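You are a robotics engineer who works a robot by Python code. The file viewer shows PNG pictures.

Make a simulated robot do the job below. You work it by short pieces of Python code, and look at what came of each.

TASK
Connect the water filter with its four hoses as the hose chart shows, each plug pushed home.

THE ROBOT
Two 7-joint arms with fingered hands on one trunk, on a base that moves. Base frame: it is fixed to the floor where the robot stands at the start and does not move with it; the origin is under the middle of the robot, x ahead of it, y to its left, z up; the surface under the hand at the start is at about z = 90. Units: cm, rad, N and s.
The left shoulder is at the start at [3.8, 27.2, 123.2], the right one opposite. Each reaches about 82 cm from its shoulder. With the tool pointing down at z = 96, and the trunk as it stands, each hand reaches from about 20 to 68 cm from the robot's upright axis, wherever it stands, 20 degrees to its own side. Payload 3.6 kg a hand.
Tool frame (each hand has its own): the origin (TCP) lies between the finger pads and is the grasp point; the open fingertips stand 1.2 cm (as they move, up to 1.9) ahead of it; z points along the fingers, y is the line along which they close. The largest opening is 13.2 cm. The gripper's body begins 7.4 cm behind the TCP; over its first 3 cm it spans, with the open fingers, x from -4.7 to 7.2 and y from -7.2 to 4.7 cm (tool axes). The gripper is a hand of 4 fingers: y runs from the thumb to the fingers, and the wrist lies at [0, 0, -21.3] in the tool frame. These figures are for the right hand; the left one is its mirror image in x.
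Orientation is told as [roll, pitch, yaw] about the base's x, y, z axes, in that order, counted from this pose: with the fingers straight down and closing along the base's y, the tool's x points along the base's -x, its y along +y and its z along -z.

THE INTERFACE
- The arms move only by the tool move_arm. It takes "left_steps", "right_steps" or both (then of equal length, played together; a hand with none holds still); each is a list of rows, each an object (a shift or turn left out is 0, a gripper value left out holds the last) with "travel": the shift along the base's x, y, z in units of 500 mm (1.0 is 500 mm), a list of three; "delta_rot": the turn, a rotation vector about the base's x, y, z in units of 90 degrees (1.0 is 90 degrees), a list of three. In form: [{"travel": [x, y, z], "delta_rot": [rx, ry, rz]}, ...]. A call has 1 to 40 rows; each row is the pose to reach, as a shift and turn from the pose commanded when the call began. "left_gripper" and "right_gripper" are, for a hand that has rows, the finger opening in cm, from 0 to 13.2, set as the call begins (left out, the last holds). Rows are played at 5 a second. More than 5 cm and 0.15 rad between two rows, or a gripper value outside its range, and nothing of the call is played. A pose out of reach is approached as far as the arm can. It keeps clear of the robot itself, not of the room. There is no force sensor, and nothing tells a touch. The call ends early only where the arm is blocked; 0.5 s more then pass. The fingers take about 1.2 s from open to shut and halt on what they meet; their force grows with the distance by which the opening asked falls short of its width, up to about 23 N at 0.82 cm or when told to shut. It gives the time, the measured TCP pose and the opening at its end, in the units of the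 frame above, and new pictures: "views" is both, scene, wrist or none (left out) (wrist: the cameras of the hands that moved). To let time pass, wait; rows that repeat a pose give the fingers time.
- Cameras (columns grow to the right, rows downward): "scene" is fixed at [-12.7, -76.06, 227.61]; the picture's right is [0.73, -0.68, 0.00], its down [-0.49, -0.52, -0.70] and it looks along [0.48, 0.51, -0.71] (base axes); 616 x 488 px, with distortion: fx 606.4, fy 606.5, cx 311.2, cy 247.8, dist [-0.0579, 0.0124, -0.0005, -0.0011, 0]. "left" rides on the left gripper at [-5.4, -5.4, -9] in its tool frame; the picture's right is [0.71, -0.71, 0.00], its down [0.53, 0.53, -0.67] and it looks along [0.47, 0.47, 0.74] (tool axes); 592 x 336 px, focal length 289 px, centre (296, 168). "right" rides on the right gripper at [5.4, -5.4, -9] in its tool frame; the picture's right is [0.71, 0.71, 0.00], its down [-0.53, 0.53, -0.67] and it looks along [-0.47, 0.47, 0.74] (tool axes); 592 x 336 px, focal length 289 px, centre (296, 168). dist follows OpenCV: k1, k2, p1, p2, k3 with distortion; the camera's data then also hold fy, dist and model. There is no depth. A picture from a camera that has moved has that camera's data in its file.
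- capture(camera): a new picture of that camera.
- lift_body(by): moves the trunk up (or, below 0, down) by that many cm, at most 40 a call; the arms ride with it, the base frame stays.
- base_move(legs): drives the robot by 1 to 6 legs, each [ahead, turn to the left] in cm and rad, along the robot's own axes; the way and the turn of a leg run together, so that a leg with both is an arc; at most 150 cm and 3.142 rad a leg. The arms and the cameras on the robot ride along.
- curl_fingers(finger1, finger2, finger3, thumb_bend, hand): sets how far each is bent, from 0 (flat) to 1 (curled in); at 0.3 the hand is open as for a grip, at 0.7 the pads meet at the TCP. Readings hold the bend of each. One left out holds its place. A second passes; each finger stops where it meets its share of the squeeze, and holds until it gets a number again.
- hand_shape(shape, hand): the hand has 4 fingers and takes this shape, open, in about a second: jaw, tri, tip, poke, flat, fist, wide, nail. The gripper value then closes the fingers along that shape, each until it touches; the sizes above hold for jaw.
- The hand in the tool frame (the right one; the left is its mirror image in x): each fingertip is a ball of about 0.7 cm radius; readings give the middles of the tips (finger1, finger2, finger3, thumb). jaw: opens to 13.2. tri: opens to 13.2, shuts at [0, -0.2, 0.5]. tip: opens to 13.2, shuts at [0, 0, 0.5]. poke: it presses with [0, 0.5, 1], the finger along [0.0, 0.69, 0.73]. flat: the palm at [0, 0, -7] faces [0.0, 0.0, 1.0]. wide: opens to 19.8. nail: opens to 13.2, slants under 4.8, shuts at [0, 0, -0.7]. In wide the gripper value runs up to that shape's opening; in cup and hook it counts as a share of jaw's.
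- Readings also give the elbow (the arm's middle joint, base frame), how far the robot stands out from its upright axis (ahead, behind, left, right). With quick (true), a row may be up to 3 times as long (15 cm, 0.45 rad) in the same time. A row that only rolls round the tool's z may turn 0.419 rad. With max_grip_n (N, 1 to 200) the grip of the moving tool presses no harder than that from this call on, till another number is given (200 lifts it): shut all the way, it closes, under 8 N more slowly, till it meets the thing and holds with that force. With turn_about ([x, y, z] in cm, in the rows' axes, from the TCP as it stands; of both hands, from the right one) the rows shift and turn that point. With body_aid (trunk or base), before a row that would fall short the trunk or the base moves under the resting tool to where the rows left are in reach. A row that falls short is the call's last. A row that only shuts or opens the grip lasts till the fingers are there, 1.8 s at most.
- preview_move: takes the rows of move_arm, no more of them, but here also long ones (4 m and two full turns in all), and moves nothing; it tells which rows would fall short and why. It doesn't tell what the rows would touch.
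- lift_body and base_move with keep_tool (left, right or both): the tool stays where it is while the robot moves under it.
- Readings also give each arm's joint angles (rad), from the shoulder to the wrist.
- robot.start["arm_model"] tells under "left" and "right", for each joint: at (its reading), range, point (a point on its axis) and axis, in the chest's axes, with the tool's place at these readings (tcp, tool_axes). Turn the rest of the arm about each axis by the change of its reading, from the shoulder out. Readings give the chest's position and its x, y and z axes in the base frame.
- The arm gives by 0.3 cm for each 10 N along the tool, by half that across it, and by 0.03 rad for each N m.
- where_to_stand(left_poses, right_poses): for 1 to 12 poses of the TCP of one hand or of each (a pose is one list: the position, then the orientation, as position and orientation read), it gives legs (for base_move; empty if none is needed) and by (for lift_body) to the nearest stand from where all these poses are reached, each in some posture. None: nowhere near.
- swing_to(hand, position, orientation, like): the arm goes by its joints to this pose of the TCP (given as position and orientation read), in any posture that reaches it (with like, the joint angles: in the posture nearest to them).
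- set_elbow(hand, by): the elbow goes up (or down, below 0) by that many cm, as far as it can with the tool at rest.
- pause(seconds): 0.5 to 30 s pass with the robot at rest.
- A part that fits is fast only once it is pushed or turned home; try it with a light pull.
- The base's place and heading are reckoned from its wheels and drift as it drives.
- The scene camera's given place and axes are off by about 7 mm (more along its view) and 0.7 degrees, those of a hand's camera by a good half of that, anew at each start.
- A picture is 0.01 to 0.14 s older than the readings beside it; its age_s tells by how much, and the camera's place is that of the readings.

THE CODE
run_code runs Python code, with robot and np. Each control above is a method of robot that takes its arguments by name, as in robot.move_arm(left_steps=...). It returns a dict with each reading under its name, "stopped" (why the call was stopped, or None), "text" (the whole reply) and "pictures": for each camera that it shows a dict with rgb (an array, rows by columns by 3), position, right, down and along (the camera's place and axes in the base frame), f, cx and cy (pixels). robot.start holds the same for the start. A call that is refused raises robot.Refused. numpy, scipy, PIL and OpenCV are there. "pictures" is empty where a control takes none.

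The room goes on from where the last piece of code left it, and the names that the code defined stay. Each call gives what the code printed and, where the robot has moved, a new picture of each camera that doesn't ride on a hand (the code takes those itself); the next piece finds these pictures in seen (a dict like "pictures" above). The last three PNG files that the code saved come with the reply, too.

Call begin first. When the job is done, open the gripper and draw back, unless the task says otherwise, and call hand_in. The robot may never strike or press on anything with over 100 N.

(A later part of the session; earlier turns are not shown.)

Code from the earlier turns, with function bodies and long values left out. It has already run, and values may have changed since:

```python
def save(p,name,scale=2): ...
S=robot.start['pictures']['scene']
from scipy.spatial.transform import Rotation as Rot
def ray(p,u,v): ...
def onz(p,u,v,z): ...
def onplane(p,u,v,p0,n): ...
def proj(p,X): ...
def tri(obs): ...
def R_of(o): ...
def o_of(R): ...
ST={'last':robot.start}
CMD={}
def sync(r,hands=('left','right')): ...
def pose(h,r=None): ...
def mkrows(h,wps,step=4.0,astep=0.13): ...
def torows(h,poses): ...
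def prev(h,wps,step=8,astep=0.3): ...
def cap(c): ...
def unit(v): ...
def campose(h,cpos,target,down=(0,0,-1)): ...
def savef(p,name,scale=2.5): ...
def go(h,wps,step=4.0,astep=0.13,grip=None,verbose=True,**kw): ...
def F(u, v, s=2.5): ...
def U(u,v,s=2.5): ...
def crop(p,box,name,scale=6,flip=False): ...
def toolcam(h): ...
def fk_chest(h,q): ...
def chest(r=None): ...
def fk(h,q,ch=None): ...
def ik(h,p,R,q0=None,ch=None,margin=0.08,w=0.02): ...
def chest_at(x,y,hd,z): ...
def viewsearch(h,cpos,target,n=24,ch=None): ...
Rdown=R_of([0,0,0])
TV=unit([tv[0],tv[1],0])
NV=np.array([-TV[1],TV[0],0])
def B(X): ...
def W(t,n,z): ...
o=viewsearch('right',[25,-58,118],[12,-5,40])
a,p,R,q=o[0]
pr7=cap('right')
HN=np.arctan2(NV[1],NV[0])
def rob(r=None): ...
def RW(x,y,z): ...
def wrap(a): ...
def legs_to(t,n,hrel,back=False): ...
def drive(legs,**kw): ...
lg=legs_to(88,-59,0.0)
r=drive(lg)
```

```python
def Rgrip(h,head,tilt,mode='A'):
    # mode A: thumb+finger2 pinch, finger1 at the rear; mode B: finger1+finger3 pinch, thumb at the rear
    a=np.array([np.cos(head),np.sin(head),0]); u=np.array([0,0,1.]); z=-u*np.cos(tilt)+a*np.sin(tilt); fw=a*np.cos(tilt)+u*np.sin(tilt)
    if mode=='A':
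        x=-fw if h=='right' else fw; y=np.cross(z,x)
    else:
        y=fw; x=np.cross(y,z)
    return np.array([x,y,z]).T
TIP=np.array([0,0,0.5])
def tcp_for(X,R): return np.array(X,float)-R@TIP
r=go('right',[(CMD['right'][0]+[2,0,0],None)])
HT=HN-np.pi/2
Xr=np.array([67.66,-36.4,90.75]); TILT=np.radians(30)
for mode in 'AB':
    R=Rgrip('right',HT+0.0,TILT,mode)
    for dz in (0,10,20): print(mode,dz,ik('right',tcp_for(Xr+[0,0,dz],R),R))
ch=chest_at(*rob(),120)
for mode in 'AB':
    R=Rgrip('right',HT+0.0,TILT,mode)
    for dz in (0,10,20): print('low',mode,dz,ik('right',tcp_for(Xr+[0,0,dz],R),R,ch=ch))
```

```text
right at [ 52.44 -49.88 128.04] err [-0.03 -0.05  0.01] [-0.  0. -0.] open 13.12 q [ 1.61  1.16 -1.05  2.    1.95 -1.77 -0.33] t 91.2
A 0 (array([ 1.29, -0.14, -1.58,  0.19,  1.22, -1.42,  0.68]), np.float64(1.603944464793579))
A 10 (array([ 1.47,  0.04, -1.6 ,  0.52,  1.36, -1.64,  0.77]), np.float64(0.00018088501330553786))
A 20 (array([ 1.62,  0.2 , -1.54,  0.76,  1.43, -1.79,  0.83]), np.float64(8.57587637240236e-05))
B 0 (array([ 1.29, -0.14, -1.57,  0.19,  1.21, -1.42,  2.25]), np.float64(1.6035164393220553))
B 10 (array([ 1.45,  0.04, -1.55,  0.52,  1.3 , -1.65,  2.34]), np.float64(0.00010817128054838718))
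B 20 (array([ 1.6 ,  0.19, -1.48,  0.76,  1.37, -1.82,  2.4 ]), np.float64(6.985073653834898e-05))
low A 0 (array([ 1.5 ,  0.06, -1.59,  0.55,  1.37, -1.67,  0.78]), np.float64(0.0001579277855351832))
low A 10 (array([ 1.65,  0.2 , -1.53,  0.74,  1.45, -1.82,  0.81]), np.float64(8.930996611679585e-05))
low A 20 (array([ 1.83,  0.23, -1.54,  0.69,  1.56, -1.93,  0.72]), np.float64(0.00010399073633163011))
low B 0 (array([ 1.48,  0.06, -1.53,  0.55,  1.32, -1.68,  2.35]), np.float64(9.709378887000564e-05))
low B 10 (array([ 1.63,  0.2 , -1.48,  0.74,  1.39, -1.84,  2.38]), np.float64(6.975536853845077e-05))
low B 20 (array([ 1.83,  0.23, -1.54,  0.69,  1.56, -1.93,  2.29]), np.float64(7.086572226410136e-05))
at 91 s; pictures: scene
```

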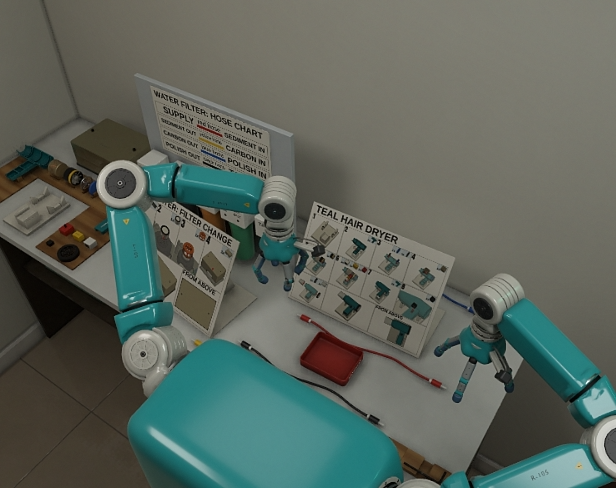

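```python
Xb=np.array([94.51,-28.69,90.75])
def Rblue(tilt,yaw=np.pi/4): return Rot.from_rotvec(TV*tilt).as_matrix()@R_of([0,0,HN+yaw])
print(Rblue(0.2)[:,2]@NV)
for (t,n) in [(91.2,-60.8),(97,-57)]:
  for hr in (0.7,1.0,1.3):
    for z in (118,125):
        X=W(t,n,0); ch=chest_at(X[0],X[1],HN+hr,z); R=Rblue(0.2)
        q,e=ik('right',tcp_for(Xb,R),R,ch=ch); pts=fk('right',q,ch)[2]
        q2,e2=ik('right',tcp_for(Xb+[0,0,8],R),R,ch=ch)
        print(t,n,hr,z,round(e,2),round(e2,2),q,'sh',B(pts[1]),'el',B(pts[3]),'wr',B(pts[5]))
```

```text
0.19866933079506122
91.2 -60.8 0.7 118 0.0 0.0 [ 1.17  1.06 -1.29  0.55  1.63 -1.22 -1.92] sh [110.13 -39.97 119.32] el [111.52  -8.78 116.55] wr [102.81  18.46 112.11]
91.2 -60.8 0.7 125 0.21 0.0 [ 1.13  0.84 -1.5   0.19  1.9  -1.09 -2.12] sh [110.17 -39.98 126.24] el [106.37  -9.76 118.9 ] wr [102.85  18.16 112.11]
91.2 -60.8 1.0 118 0.0 0.0 [ 0.83  1.68 -1.37  1.1   1.89 -0.99 -1.77] sh [103.53 -35.36 118.77] el [114.13  -6.1  122.42] wr [102.81  18.46 112.11]
91.2 -60.8 1.0 125 0.0 0.0 [ 0.67  1.54 -1.28  0.99  1.87 -0.89 -1.79] sh [103.77 -35.43 125.56] el [112.85  -5.45 124.97] wr [102.81  18.46 112.11]
91.2 -60.8 1.3 118 0.0 0.0 [ 1.24  2.06 -2.29  1.22  2.35 -0.72 -2.05] sh [ 95.   -32.94 119.44] el [107.03  -5.32 128.07] wr [102.81  18.46 112.11]
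91.2 -60.8 1.3 125 0.0 0.0 [ 0.41  1.86 -1.73  1.16  2.75 -0.54 -2.25] sh [ 96.15 -32.89 125.31] el [103.5   -3.06 131.45] wr [102.81  18.46 112.11]
97 -57 0.7 118 0.0 0.0 [ 1.18  1.12 -1.32  0.89  1.56 -1.21 -1.62] sh [115.92 -36.16 119.34] el [118.83  -5.01 117.62] wr [102.81  18.46 112.11]
97 -57 0.7 125 0.0 0.0 [ 1.09  1.   -1.34  0.75  1.56 -1.1  -1.67] sh [116.01 -36.19 126.18] el [116.83  -5.34 120.74] wr [102.81  18.46 112.11]
97 -57 1.0 118 0.0 0.0 [ 0.93  1.69 -1.41  1.33  1.74 -1.   -1.49] sh [109.19 -31.53 118.93] el [119.54  -2.29 123.39] wr [102.81  18.46 112.11]
97 -57 1.0 125 0.0 0.0 [ 0.79  1.57 -1.38  1.24  1.71 -0.88 -1.49] sh [109.38 -31.57 125.72] el [118.04  -1.47 126.56] wr [102.81  18.46 112.11]
97 -57 1.3 118 0.0 0.0 [ 1.18  2.12 -2.07  1.49  1.99 -0.72 -1.65] sh [100.86 -29.12 119.33] el [113.74  -2.27 129.09] wr [102.81  18.46 112.11]
97 -57 1.3 125 0.0 0.0 [ 0.75  1.92 -1.89  1.41  2.24 -0.48 -1.75] sh [101.38 -29.05 125.66] el [109.44   0.19 133.55] wr [102.81  18.46 112.11]
at 91 s; pictures: none, as the robot has not moved
```

```python
r=robot.lift_body(by=-9); sync(r)
R=Rgrip('right',HT,TILT,'A')
r=go('right',[(tcp_for(Xr+[-3,0,18],R),R)])
r=robot.curl_fingers(finger1=1,finger3=0,finger2=0.5,thumb_bend=0.5,hand='right'); r=robot.pause(seconds=1); ST['last']=r
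print(r['right_fingertips'],r['right_bend'])
a=cap('right')
r=go('right',[(tcp_for(Xr+[0,0,7],R),R)],step=3)
b=cap('right'); save(a,'r1.png',2.5); save(b,'r2.png',2.5); print(proj(b,Xr)*2.5,proj(a,Xr)*2.5)
```

```text
right at [ 64.56 -36.1  109.16] err [-0.04  0.06 -0.02] [-0.    0.01 -0.  ] open 13.12 q [ 1.81  0.33 -1.61  1.01  1.66 -1.85  0.96] t 95.9
[[-0.53, -0.04, -0.8], [-0.04, 3.93, 0.53], [-9.79, -0.04, -1.12], [0.01, -4.02, 0.53]] [0.8, 0.5, 0.0, 0.5]
right at [ 67.7  -36.16  98.15] err [ 0.1  -0.   -0.03] [-0.  0. -0.] open 4.45 q [ 1.64  0.17 -1.72  0.74  1.58 -1.68  0.85] t 99.4
[849.71 108.17] [1009.05  -57.12]
at 99 s; pictures: scene, r1.png, r2.png
```

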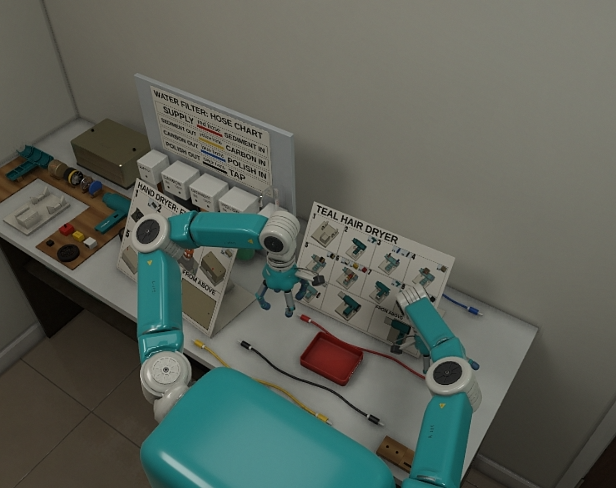

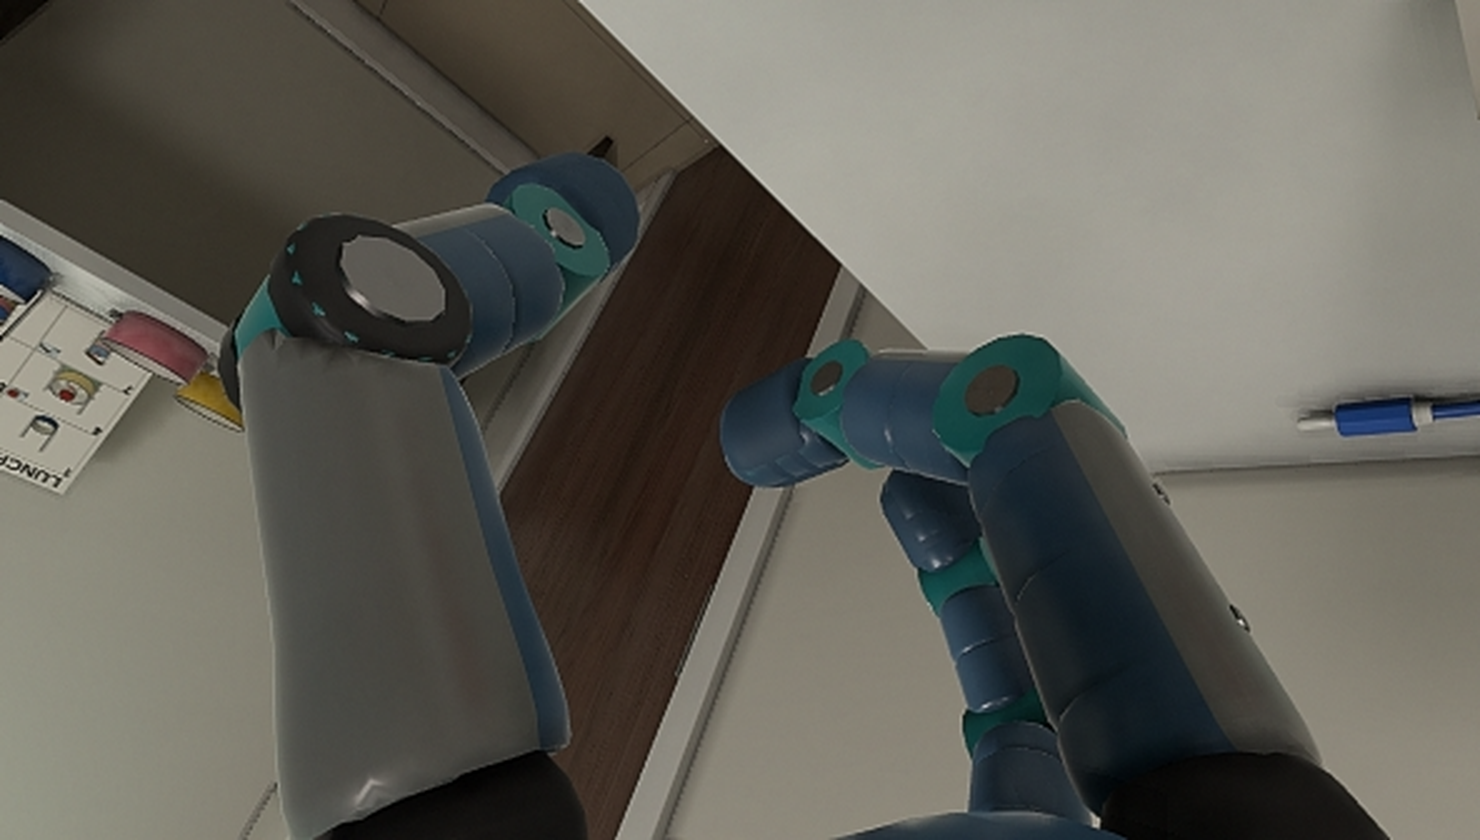

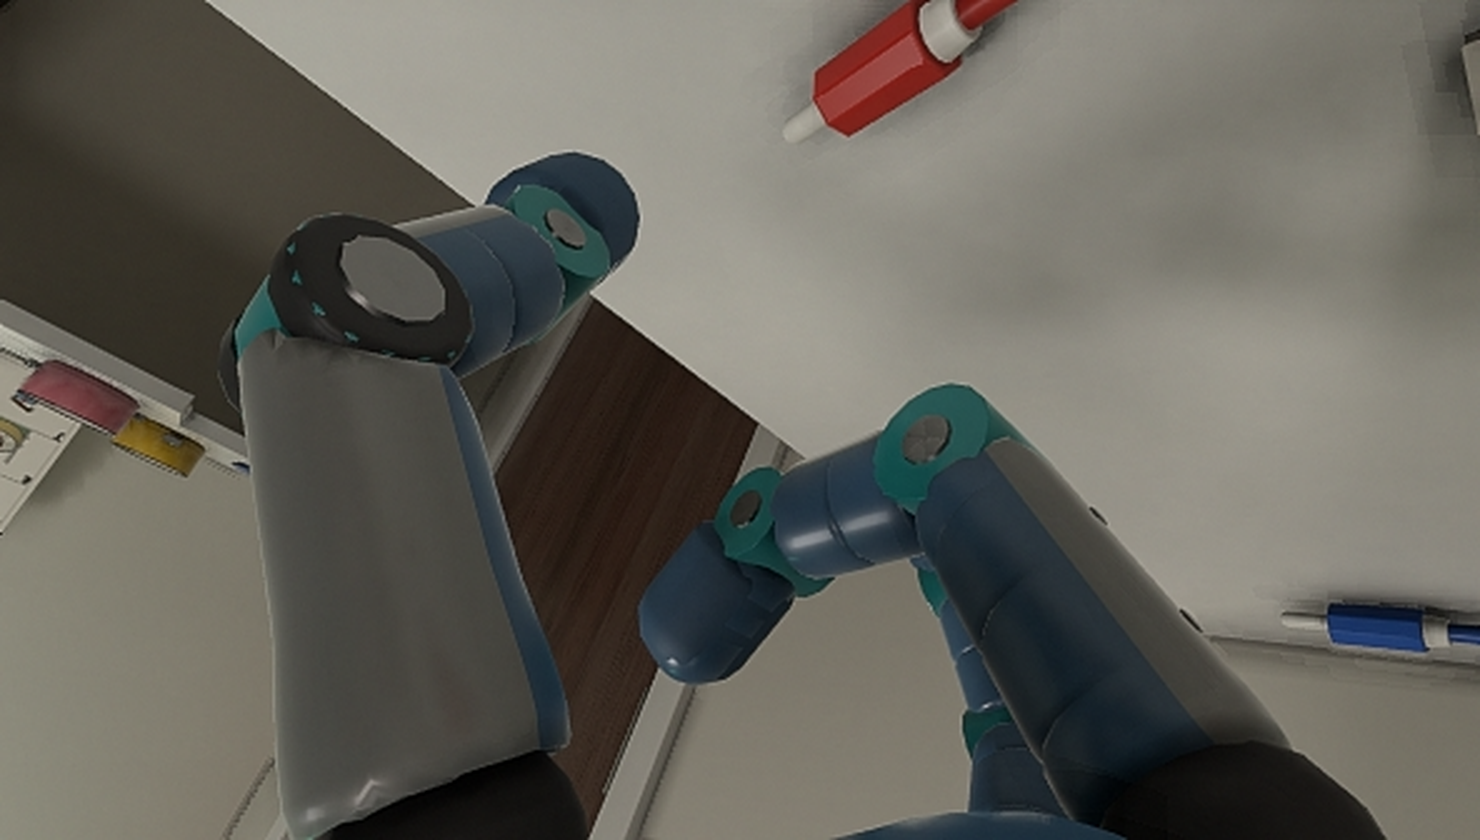

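```python
for z in (90.3,90.7):
    tip=onz(b,*U(786,135),z); rear=onz(b,*U(968,13),z); print(z,tip,rear,np.linalg.norm(tip-rear),B(tip),B(rear))
tip=onz(b,*U(786,135),90.6); rear=onz(b,*U(968,13),90.6); ax=unit(tip-rear); hd=np.arctan2(ax[1],ax[0]); print(hd-HT)
Xr=tip-ax*3.1
R=Rgrip('right',hd,TILT,'A')
r=robot.curl_fingers(finger2=0.58,thumb_bend=0.58,hand='right')
r=go('right',[(tcp_for(Xr+[0,0,2.5],R),R)],step=2)
c=cap('right'); save(c,'r2.png',2.5); print(proj(c,tip)*2.5,proj(c,rear)*2.5,r['right_fingertips'])
```

```text
90.3 [ 68.04 -38.53  90.3 ] [ 66.86 -33.65  90.3 ] 5.014494537823354 [106.4   -5.22  90.3 ] [101.39  -5.26  90.3 ]
90.7 [ 67.8  -38.21  90.7 ] [ 66.66 -33.48  90.7 ] 4.859845515839593 [106.04  -5.38  90.7 ] [101.18  -5.42  90.7 ]
0.009293886166395593
right at [ 67.04 -35.02  93.39] err [-0.03  0.01 -0.14] [-0.    0.01 -0.  ] open 3.97 q [ 1.56  0.06 -1.73  0.59  1.53 -1.63  0.82] t 101.4
[692.   310.94] [859.51 238.98] [[-1.69, -0.06, -3.87], [-0.03, 2.76, 0.46], [-9.79, -0.04, -1.12], [0.06, -2.85, 0.47]]
at 101 s; pictures: scene, r2.png
```

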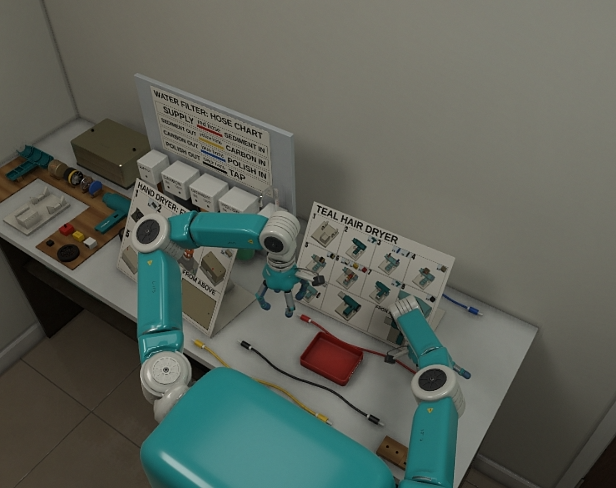

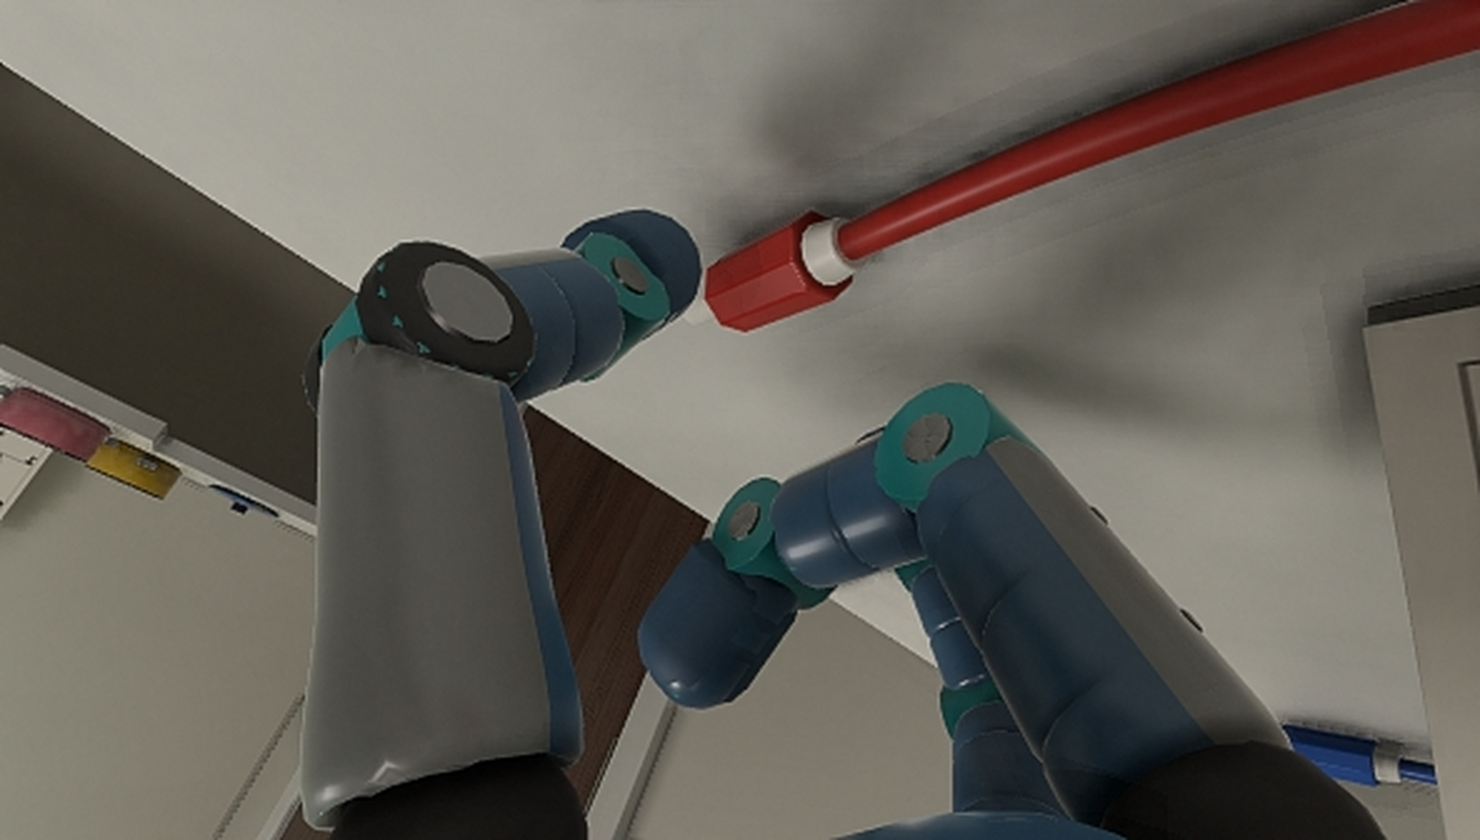

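```python
print(tri([(b,*U(968,13)),(c,*U(850,241))]), tri([(b,*U(849,136)),(c,*U(746,332))]))
for z in (91.3,90.9,90.7,90.5,90.3):
    r=go('right',[(tcp_for([Xr[0],Xr[1],z],R),R)],step=0.6,verbose=False)
    p_,R_=pose('right'); print(z,p_+R_@TIP,np.round(Rot.from_matrix(R_@R.T).as_rotvec(),3),r['right_fingertips'][1],r['right_fingertips'][3])
    if (p_+R_@TIP)[2]-z>0.2: break
d=cap('right'); save(d,'r2.png',2.5)
```

```text
(array([ 66.53, -33.47,  90.86]), array([0.07, 0.07])) (array([ 67.82, -36.34,  91.39]), array([0.04, 0.04]))
91.3 [ 67.08 -35.19  91.25] [-0.    0.01  0.  ] [-0.03, 2.76, 0.46] [0.06, -2.85, 0.47]
90.9 [ 67.21 -35.35  90.9 ] [-0.  0. -0.] [-0.03, 2.76, 0.46] [0.06, -2.85, 0.47]
90.7 [ 67.26 -35.36  90.86] [-0.  0. -0.] [-0.03, 2.76, 0.46] [0.06, -2.85, 0.47]
90.5 [ 67.23 -35.33  90.89] [-0.   -0.01 -0.  ] [-0.07, 2.8, 0.52] [0.06, -2.85, 0.47]
at 104 s; pictures: scene, r2.png
```

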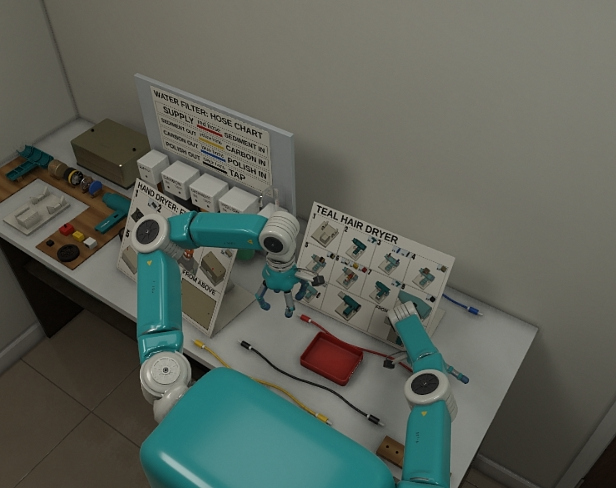

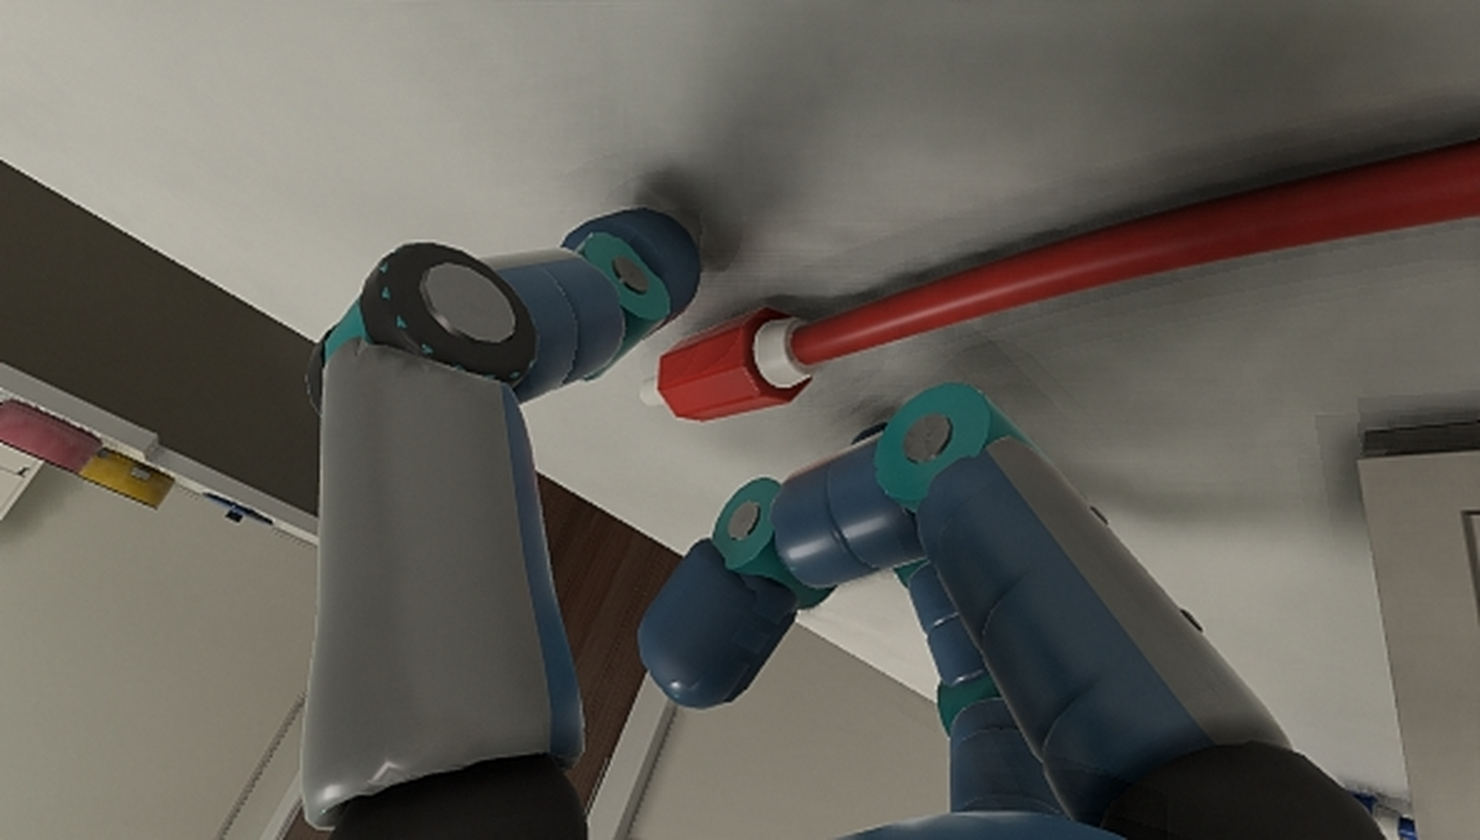

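```python
Xg=np.array([Xr[0],Xr[1],91.0])
r=go('right',[(tcp_for(Xg,R),R)],step=0.6)
r=robot.curl_fingers(finger2=0.74,thumb_bend=0.74,hand='right'); r=robot.pause(seconds=0.8); ST['last']=r
print(r['right_fingertips'],r['right_bend'],r['right_opening'])
e0=cap('right')
r=go('right',[(tcp_for(Xg+[0,0,3],R),R)],step=0.8)
r=go('right',[(tcp_for(Xg+[0,0,10]-TV*2-NV*2,R),R)],step=1.5)
print(r['right_fingertips'],r['right_bend'],r['right_opening'])
e1=cap('right'); save(e0,'r1.png',2.5); save(e1,'r2.png',2.5); crop(cap('scene'),(280,260,520,440),'s.png',5)
```

```text
right at [ 66.98 -35.06  91.47] err [-0.09 -0.03  0.04] [ 0.  0. -0.] open 4.04 q [ 1.52  0.02 -1.73  0.53  1.5  -1.61  0.8 ] t 104.9
[[-1.69, -0.06, -3.87], [-0.03, 2.1, 0.95], [-9.79, -0.04, -1.12], [0.02, -0.26, 0.25]] [1.0, 0.6, 0.0, 0.72] 2.9
right at [ 67.02 -34.99  94.55] err [-0.05  0.04  0.12] [-0.  0. -0.] open 2.47 q [ 1.57  0.08 -1.7   0.64  1.51 -1.65  0.84] t 108.3
right at [ 64.68 -33.42 101.45] err [0.01 0.12 0.02] [-0.  0. -0.] open 2.44 q [ 1.69  0.16 -1.65  0.84  1.58 -1.76  0.94] t 110.1
[[-1.69, -0.06, -3.87], [-0.03, 2.72, 1.0], [-9.79, -0.04, -1.12], [-0.01, 0.38, -0.29]] [1.0, 0.56, 0.0, 0.77] 2.44
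at 112 s; pictures: scene, r1.png, r2.png, s.png
```

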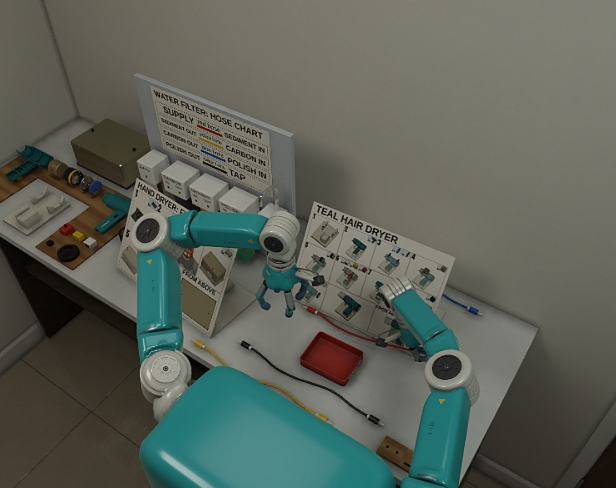

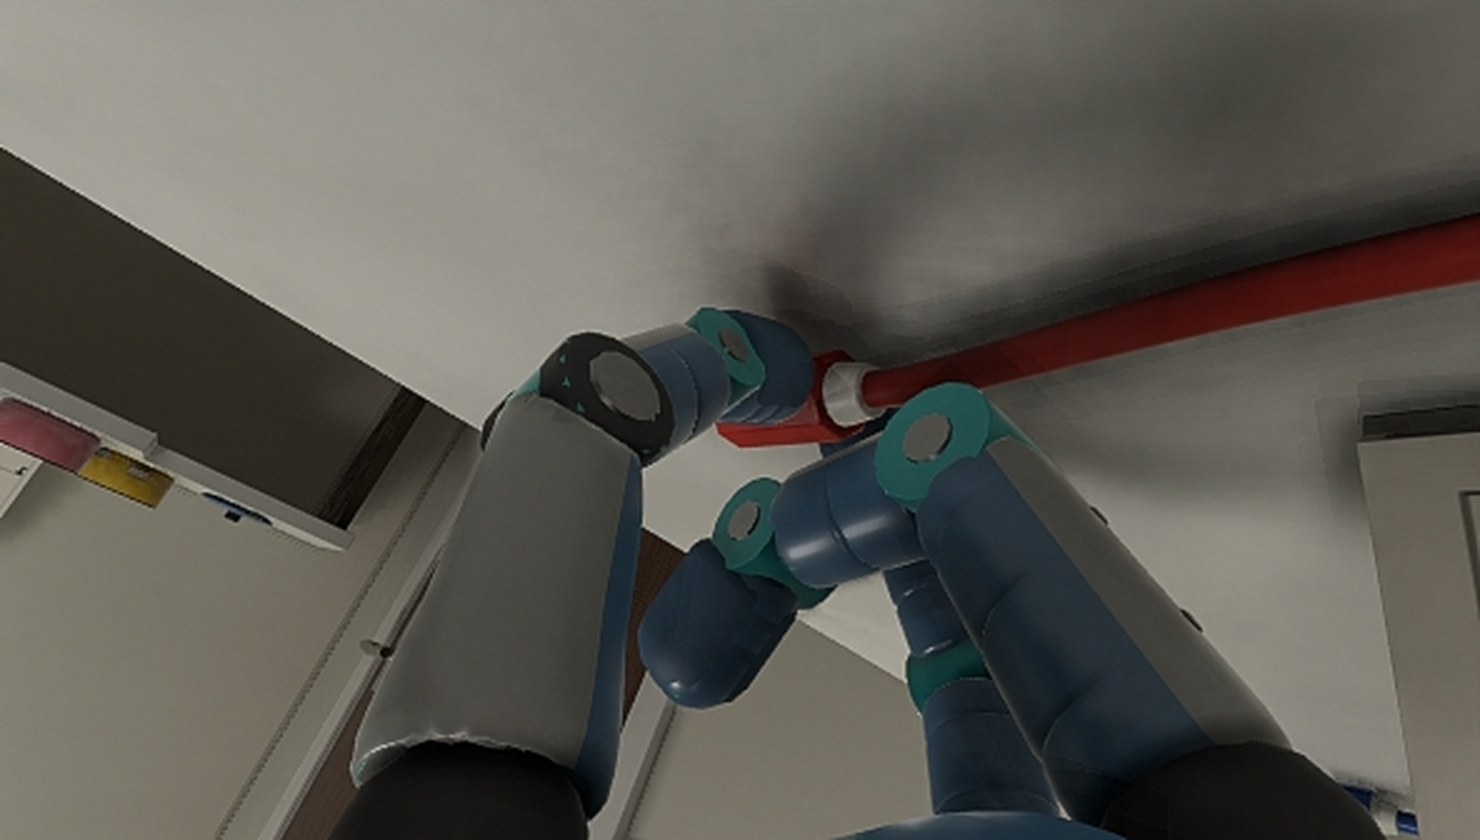

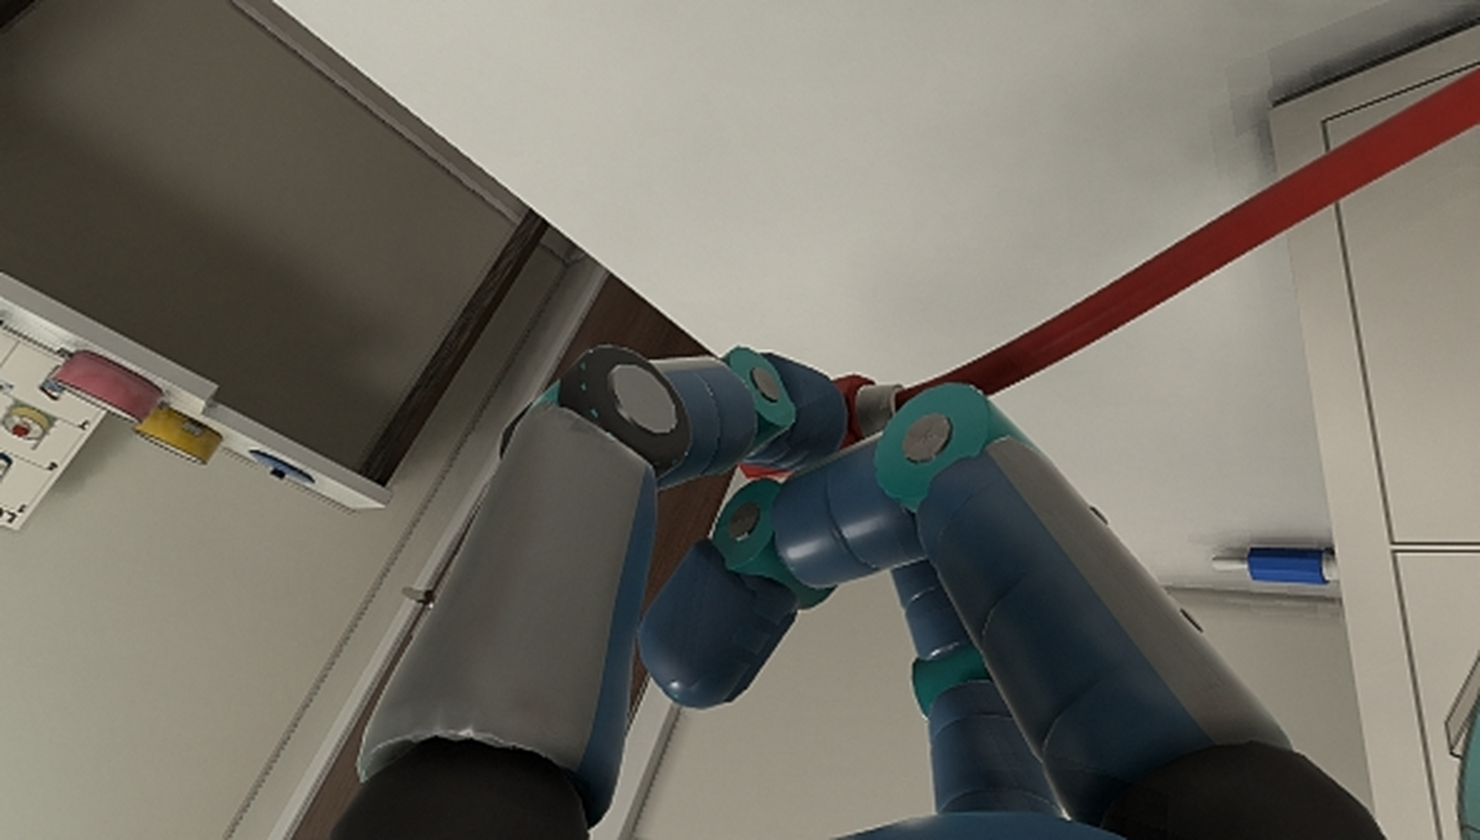

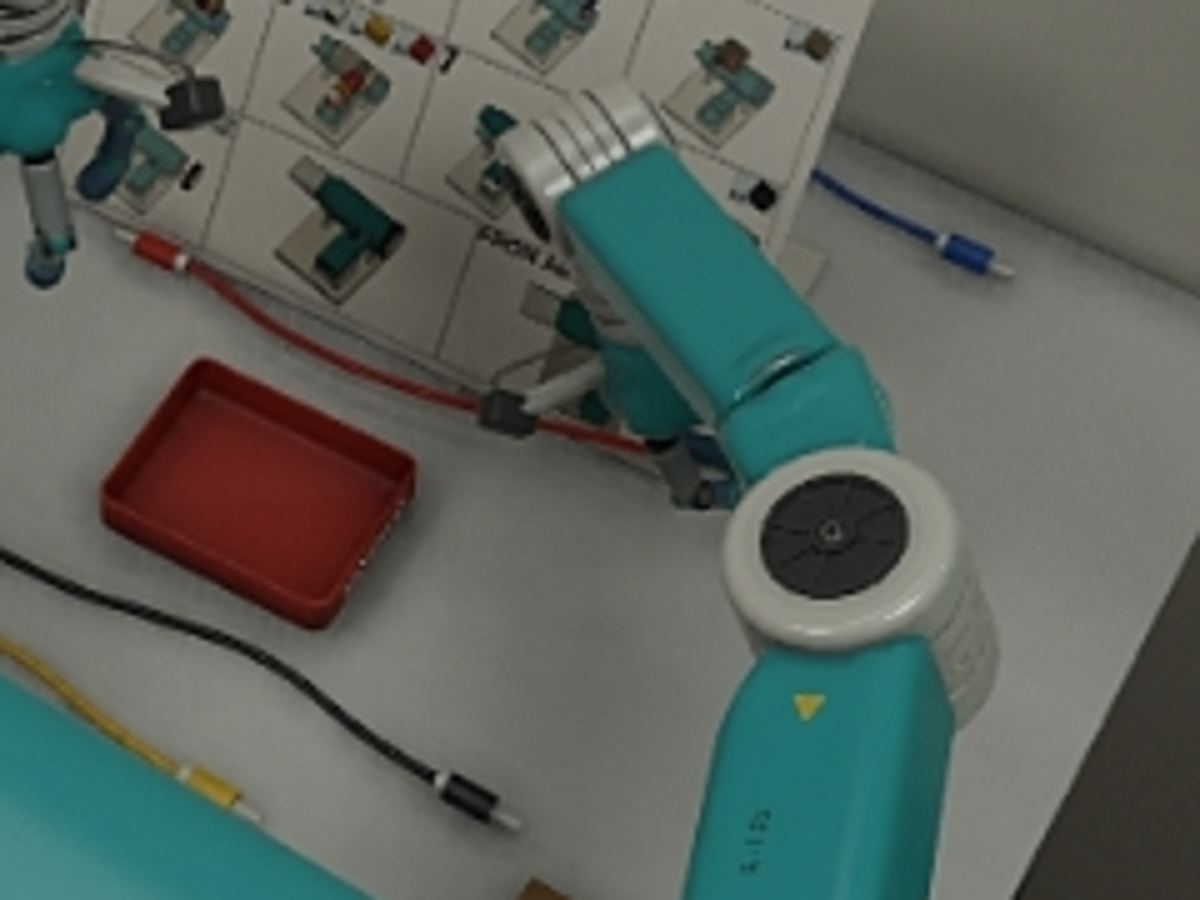

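```python
r=go('right',[(tcp_for(Xg+[0,0,3]-TV*2-NV*2,R),R)],step=1.5); print(r['right_fingertips'],r['right_bend'])
r=robot.curl_fingers(thumb_bend=0.66,hand='right'); print(r['right_fingertips'],r['right_bend'])
for i in range(3):
    r=robot.pause(seconds=1.0); print(r['right_fingertips'],r['right_bend'])
ST['last']=r
e1=cap('right'); save(e1,'r2.png',2.5); crop(cap('scene'),(280,260,520,440),'s.png',5)
```

```text
right at [ 64.62 -33.48  94.35] err [-0.05  0.06 -0.08] [-0.  0. -0.] open 2.44 q [ 1.57  0.07 -1.68  0.72  1.5  -1.67  0.93] t 113.3
[[-1.69, -0.06, -3.87], [-0.03, 2.72, 1.0], [-9.79, -0.04, -1.12], [0.06, 0.4, -0.38]] [1.0, 0.56, 0.0, 0.78]
[[-1.69, -0.06, -3.87], [-0.03, 2.72, 1.0], [-9.79, -0.04, -1.12], [0.01, -1.23, 0.47]] [1.0, 0.56, 0.0, 0.66]
[[-1.69, -0.06, -3.87], [-0.03, 2.72, 1.0], [-9.79, -0.04, -1.12], [-0.02, -1.23, 0.5]] [1.0, 0.56, 0.0, 0.66]
[[-1.69, -0.06, -3.87], [-0.03, 2.72, 1.0], [-9.79, -0.04, -1.12], [-0.02, -1.23, 0.5]] [1.0, 0.56, 0.0, 0.66]
[[-1.69, -0.06, -3.87], [-0.03, 2.72, 1.0], [-9.79, -0.04, -1.12], [-0.02, -1.23, 0.5]] [1.0, 0.56, 0.0, 0.66]
at 118 s; pictures: scene, r2.png, s.png
```

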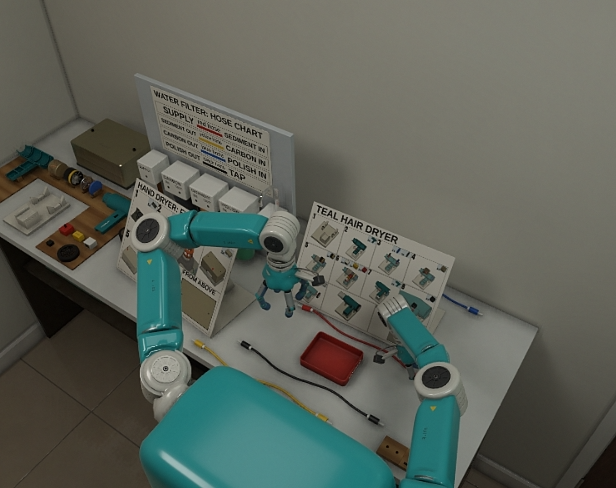

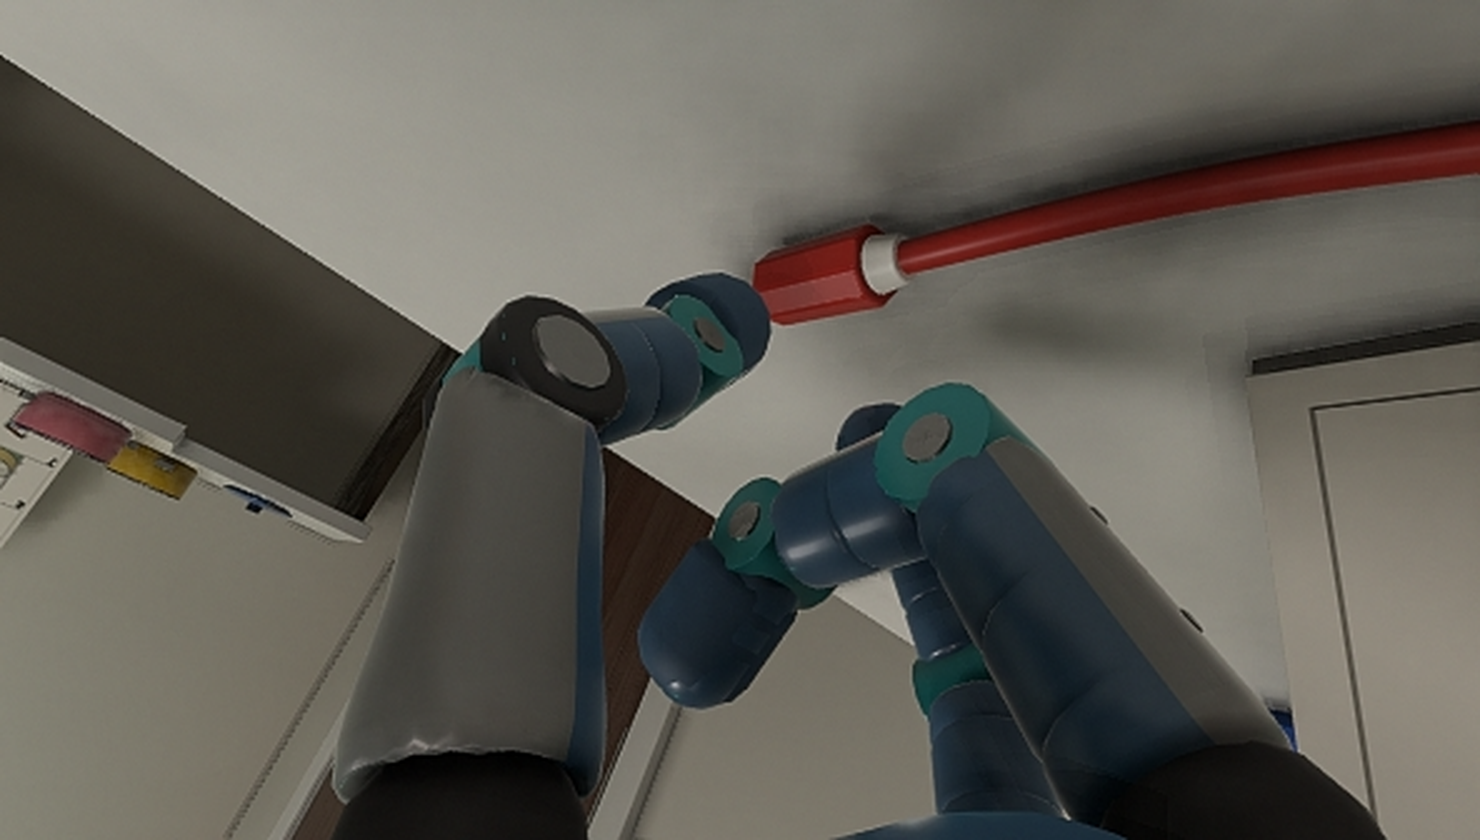

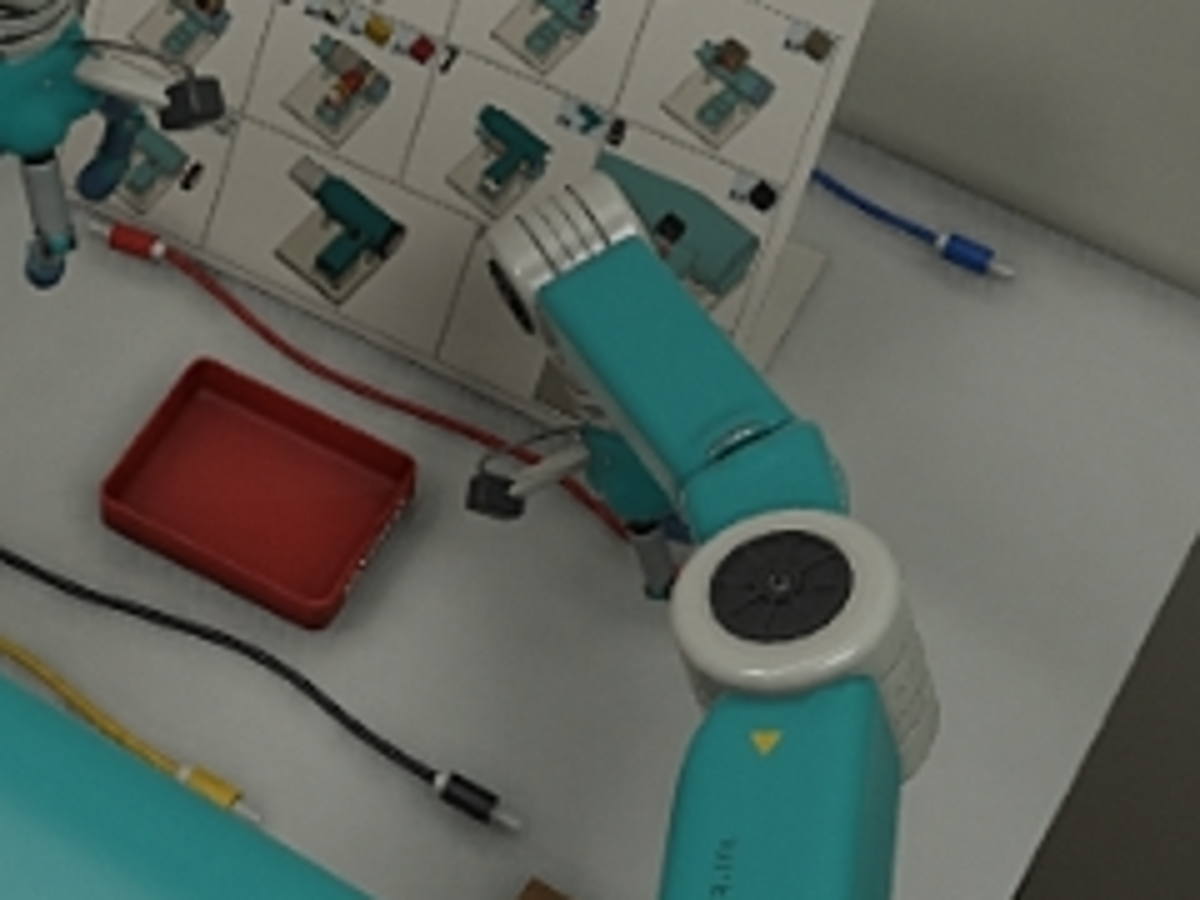

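```python
def Rdiag(h,head,tilt,cam='rear'):
    a=np.array([np.cos(head),np.sin(head),0]); u=np.array([0,0,1.]); z=-u*np.cos(tilt)+a*np.sin(tilt); fw=a*np.cos(tilt)+u*np.sin(tilt); lf=np.cross(u,a)
    cdir={'rear':-fw,'front':fw,'left':lf,'right':-lf}[cam]
    ct=unit([1,-1,0]) if h=='right' else unit([-1,-1,0]); zt=np.array([0,0,1.])
    return np.array([cdir,np.cross(z,cdir),z]).T@np.array([ct,np.cross(zt,ct),zt])
rear=onz(e1,*U(900,258),90.85); front=onz(e1,*U(768,293),90.85); print(B(rear),B(front))
ax=unit(front-rear); hd=np.arctan2(ax[1],ax[0]); print(hd-HT)
r=go('right',[(CMD['right'][0]+[-2,0,8],None)],step=2)
r=robot.hand_shape(shape='jaw',hand='right'); ST['last']=r
R=Rdiag('right',hd,0.1)
print(ik('right',tcp_for(rear,R),R))
r=go('right',[(tcp_for(rear+[0,0,8],R),R)],grip=4)
a=cap('right')
r=go('right',[(tcp_for(rear+[0,0,3],R),R)],grip=4,step=2)
b=cap('right'); save(a,'r1.png',2.5); save(b,'r2.png',2.5)
```

```text
[99.34 -6.36 90.85] [102.56  -6.69  90.85]
-0.10242125909973843
right at [ 62.87 -33.56 102.47] err [ 0.2  -0.02  0.04] [-0.  0. -0.] open 3.36 q [ 1.73  0.22 -1.64  0.99  1.62 -1.78  1.04] t 119.1
(array([ 1.49,  0.3 , -1.56,  0.94,  1.62, -1.37,  1.8 ]), np.float64(3.4075084796655905e-05))
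right at [ 65.35 -31.84  99.3 ] err [ 0.02  0.01 -0.05] [-0.  0. -0.] open 3.63 q [ 1.62  0.38 -1.54  1.03  1.71 -1.47  1.83] t 122.3
right at [ 65.4 -31.9  94.4] err [ 0.07 -0.05  0.05] [-0.  0. -0.] open 3.95 q [ 1.54  0.33 -1.56  0.98  1.65 -1.4   1.82] t 123.5
at 123 s; pictures: scene, r1.png, r2.png
```

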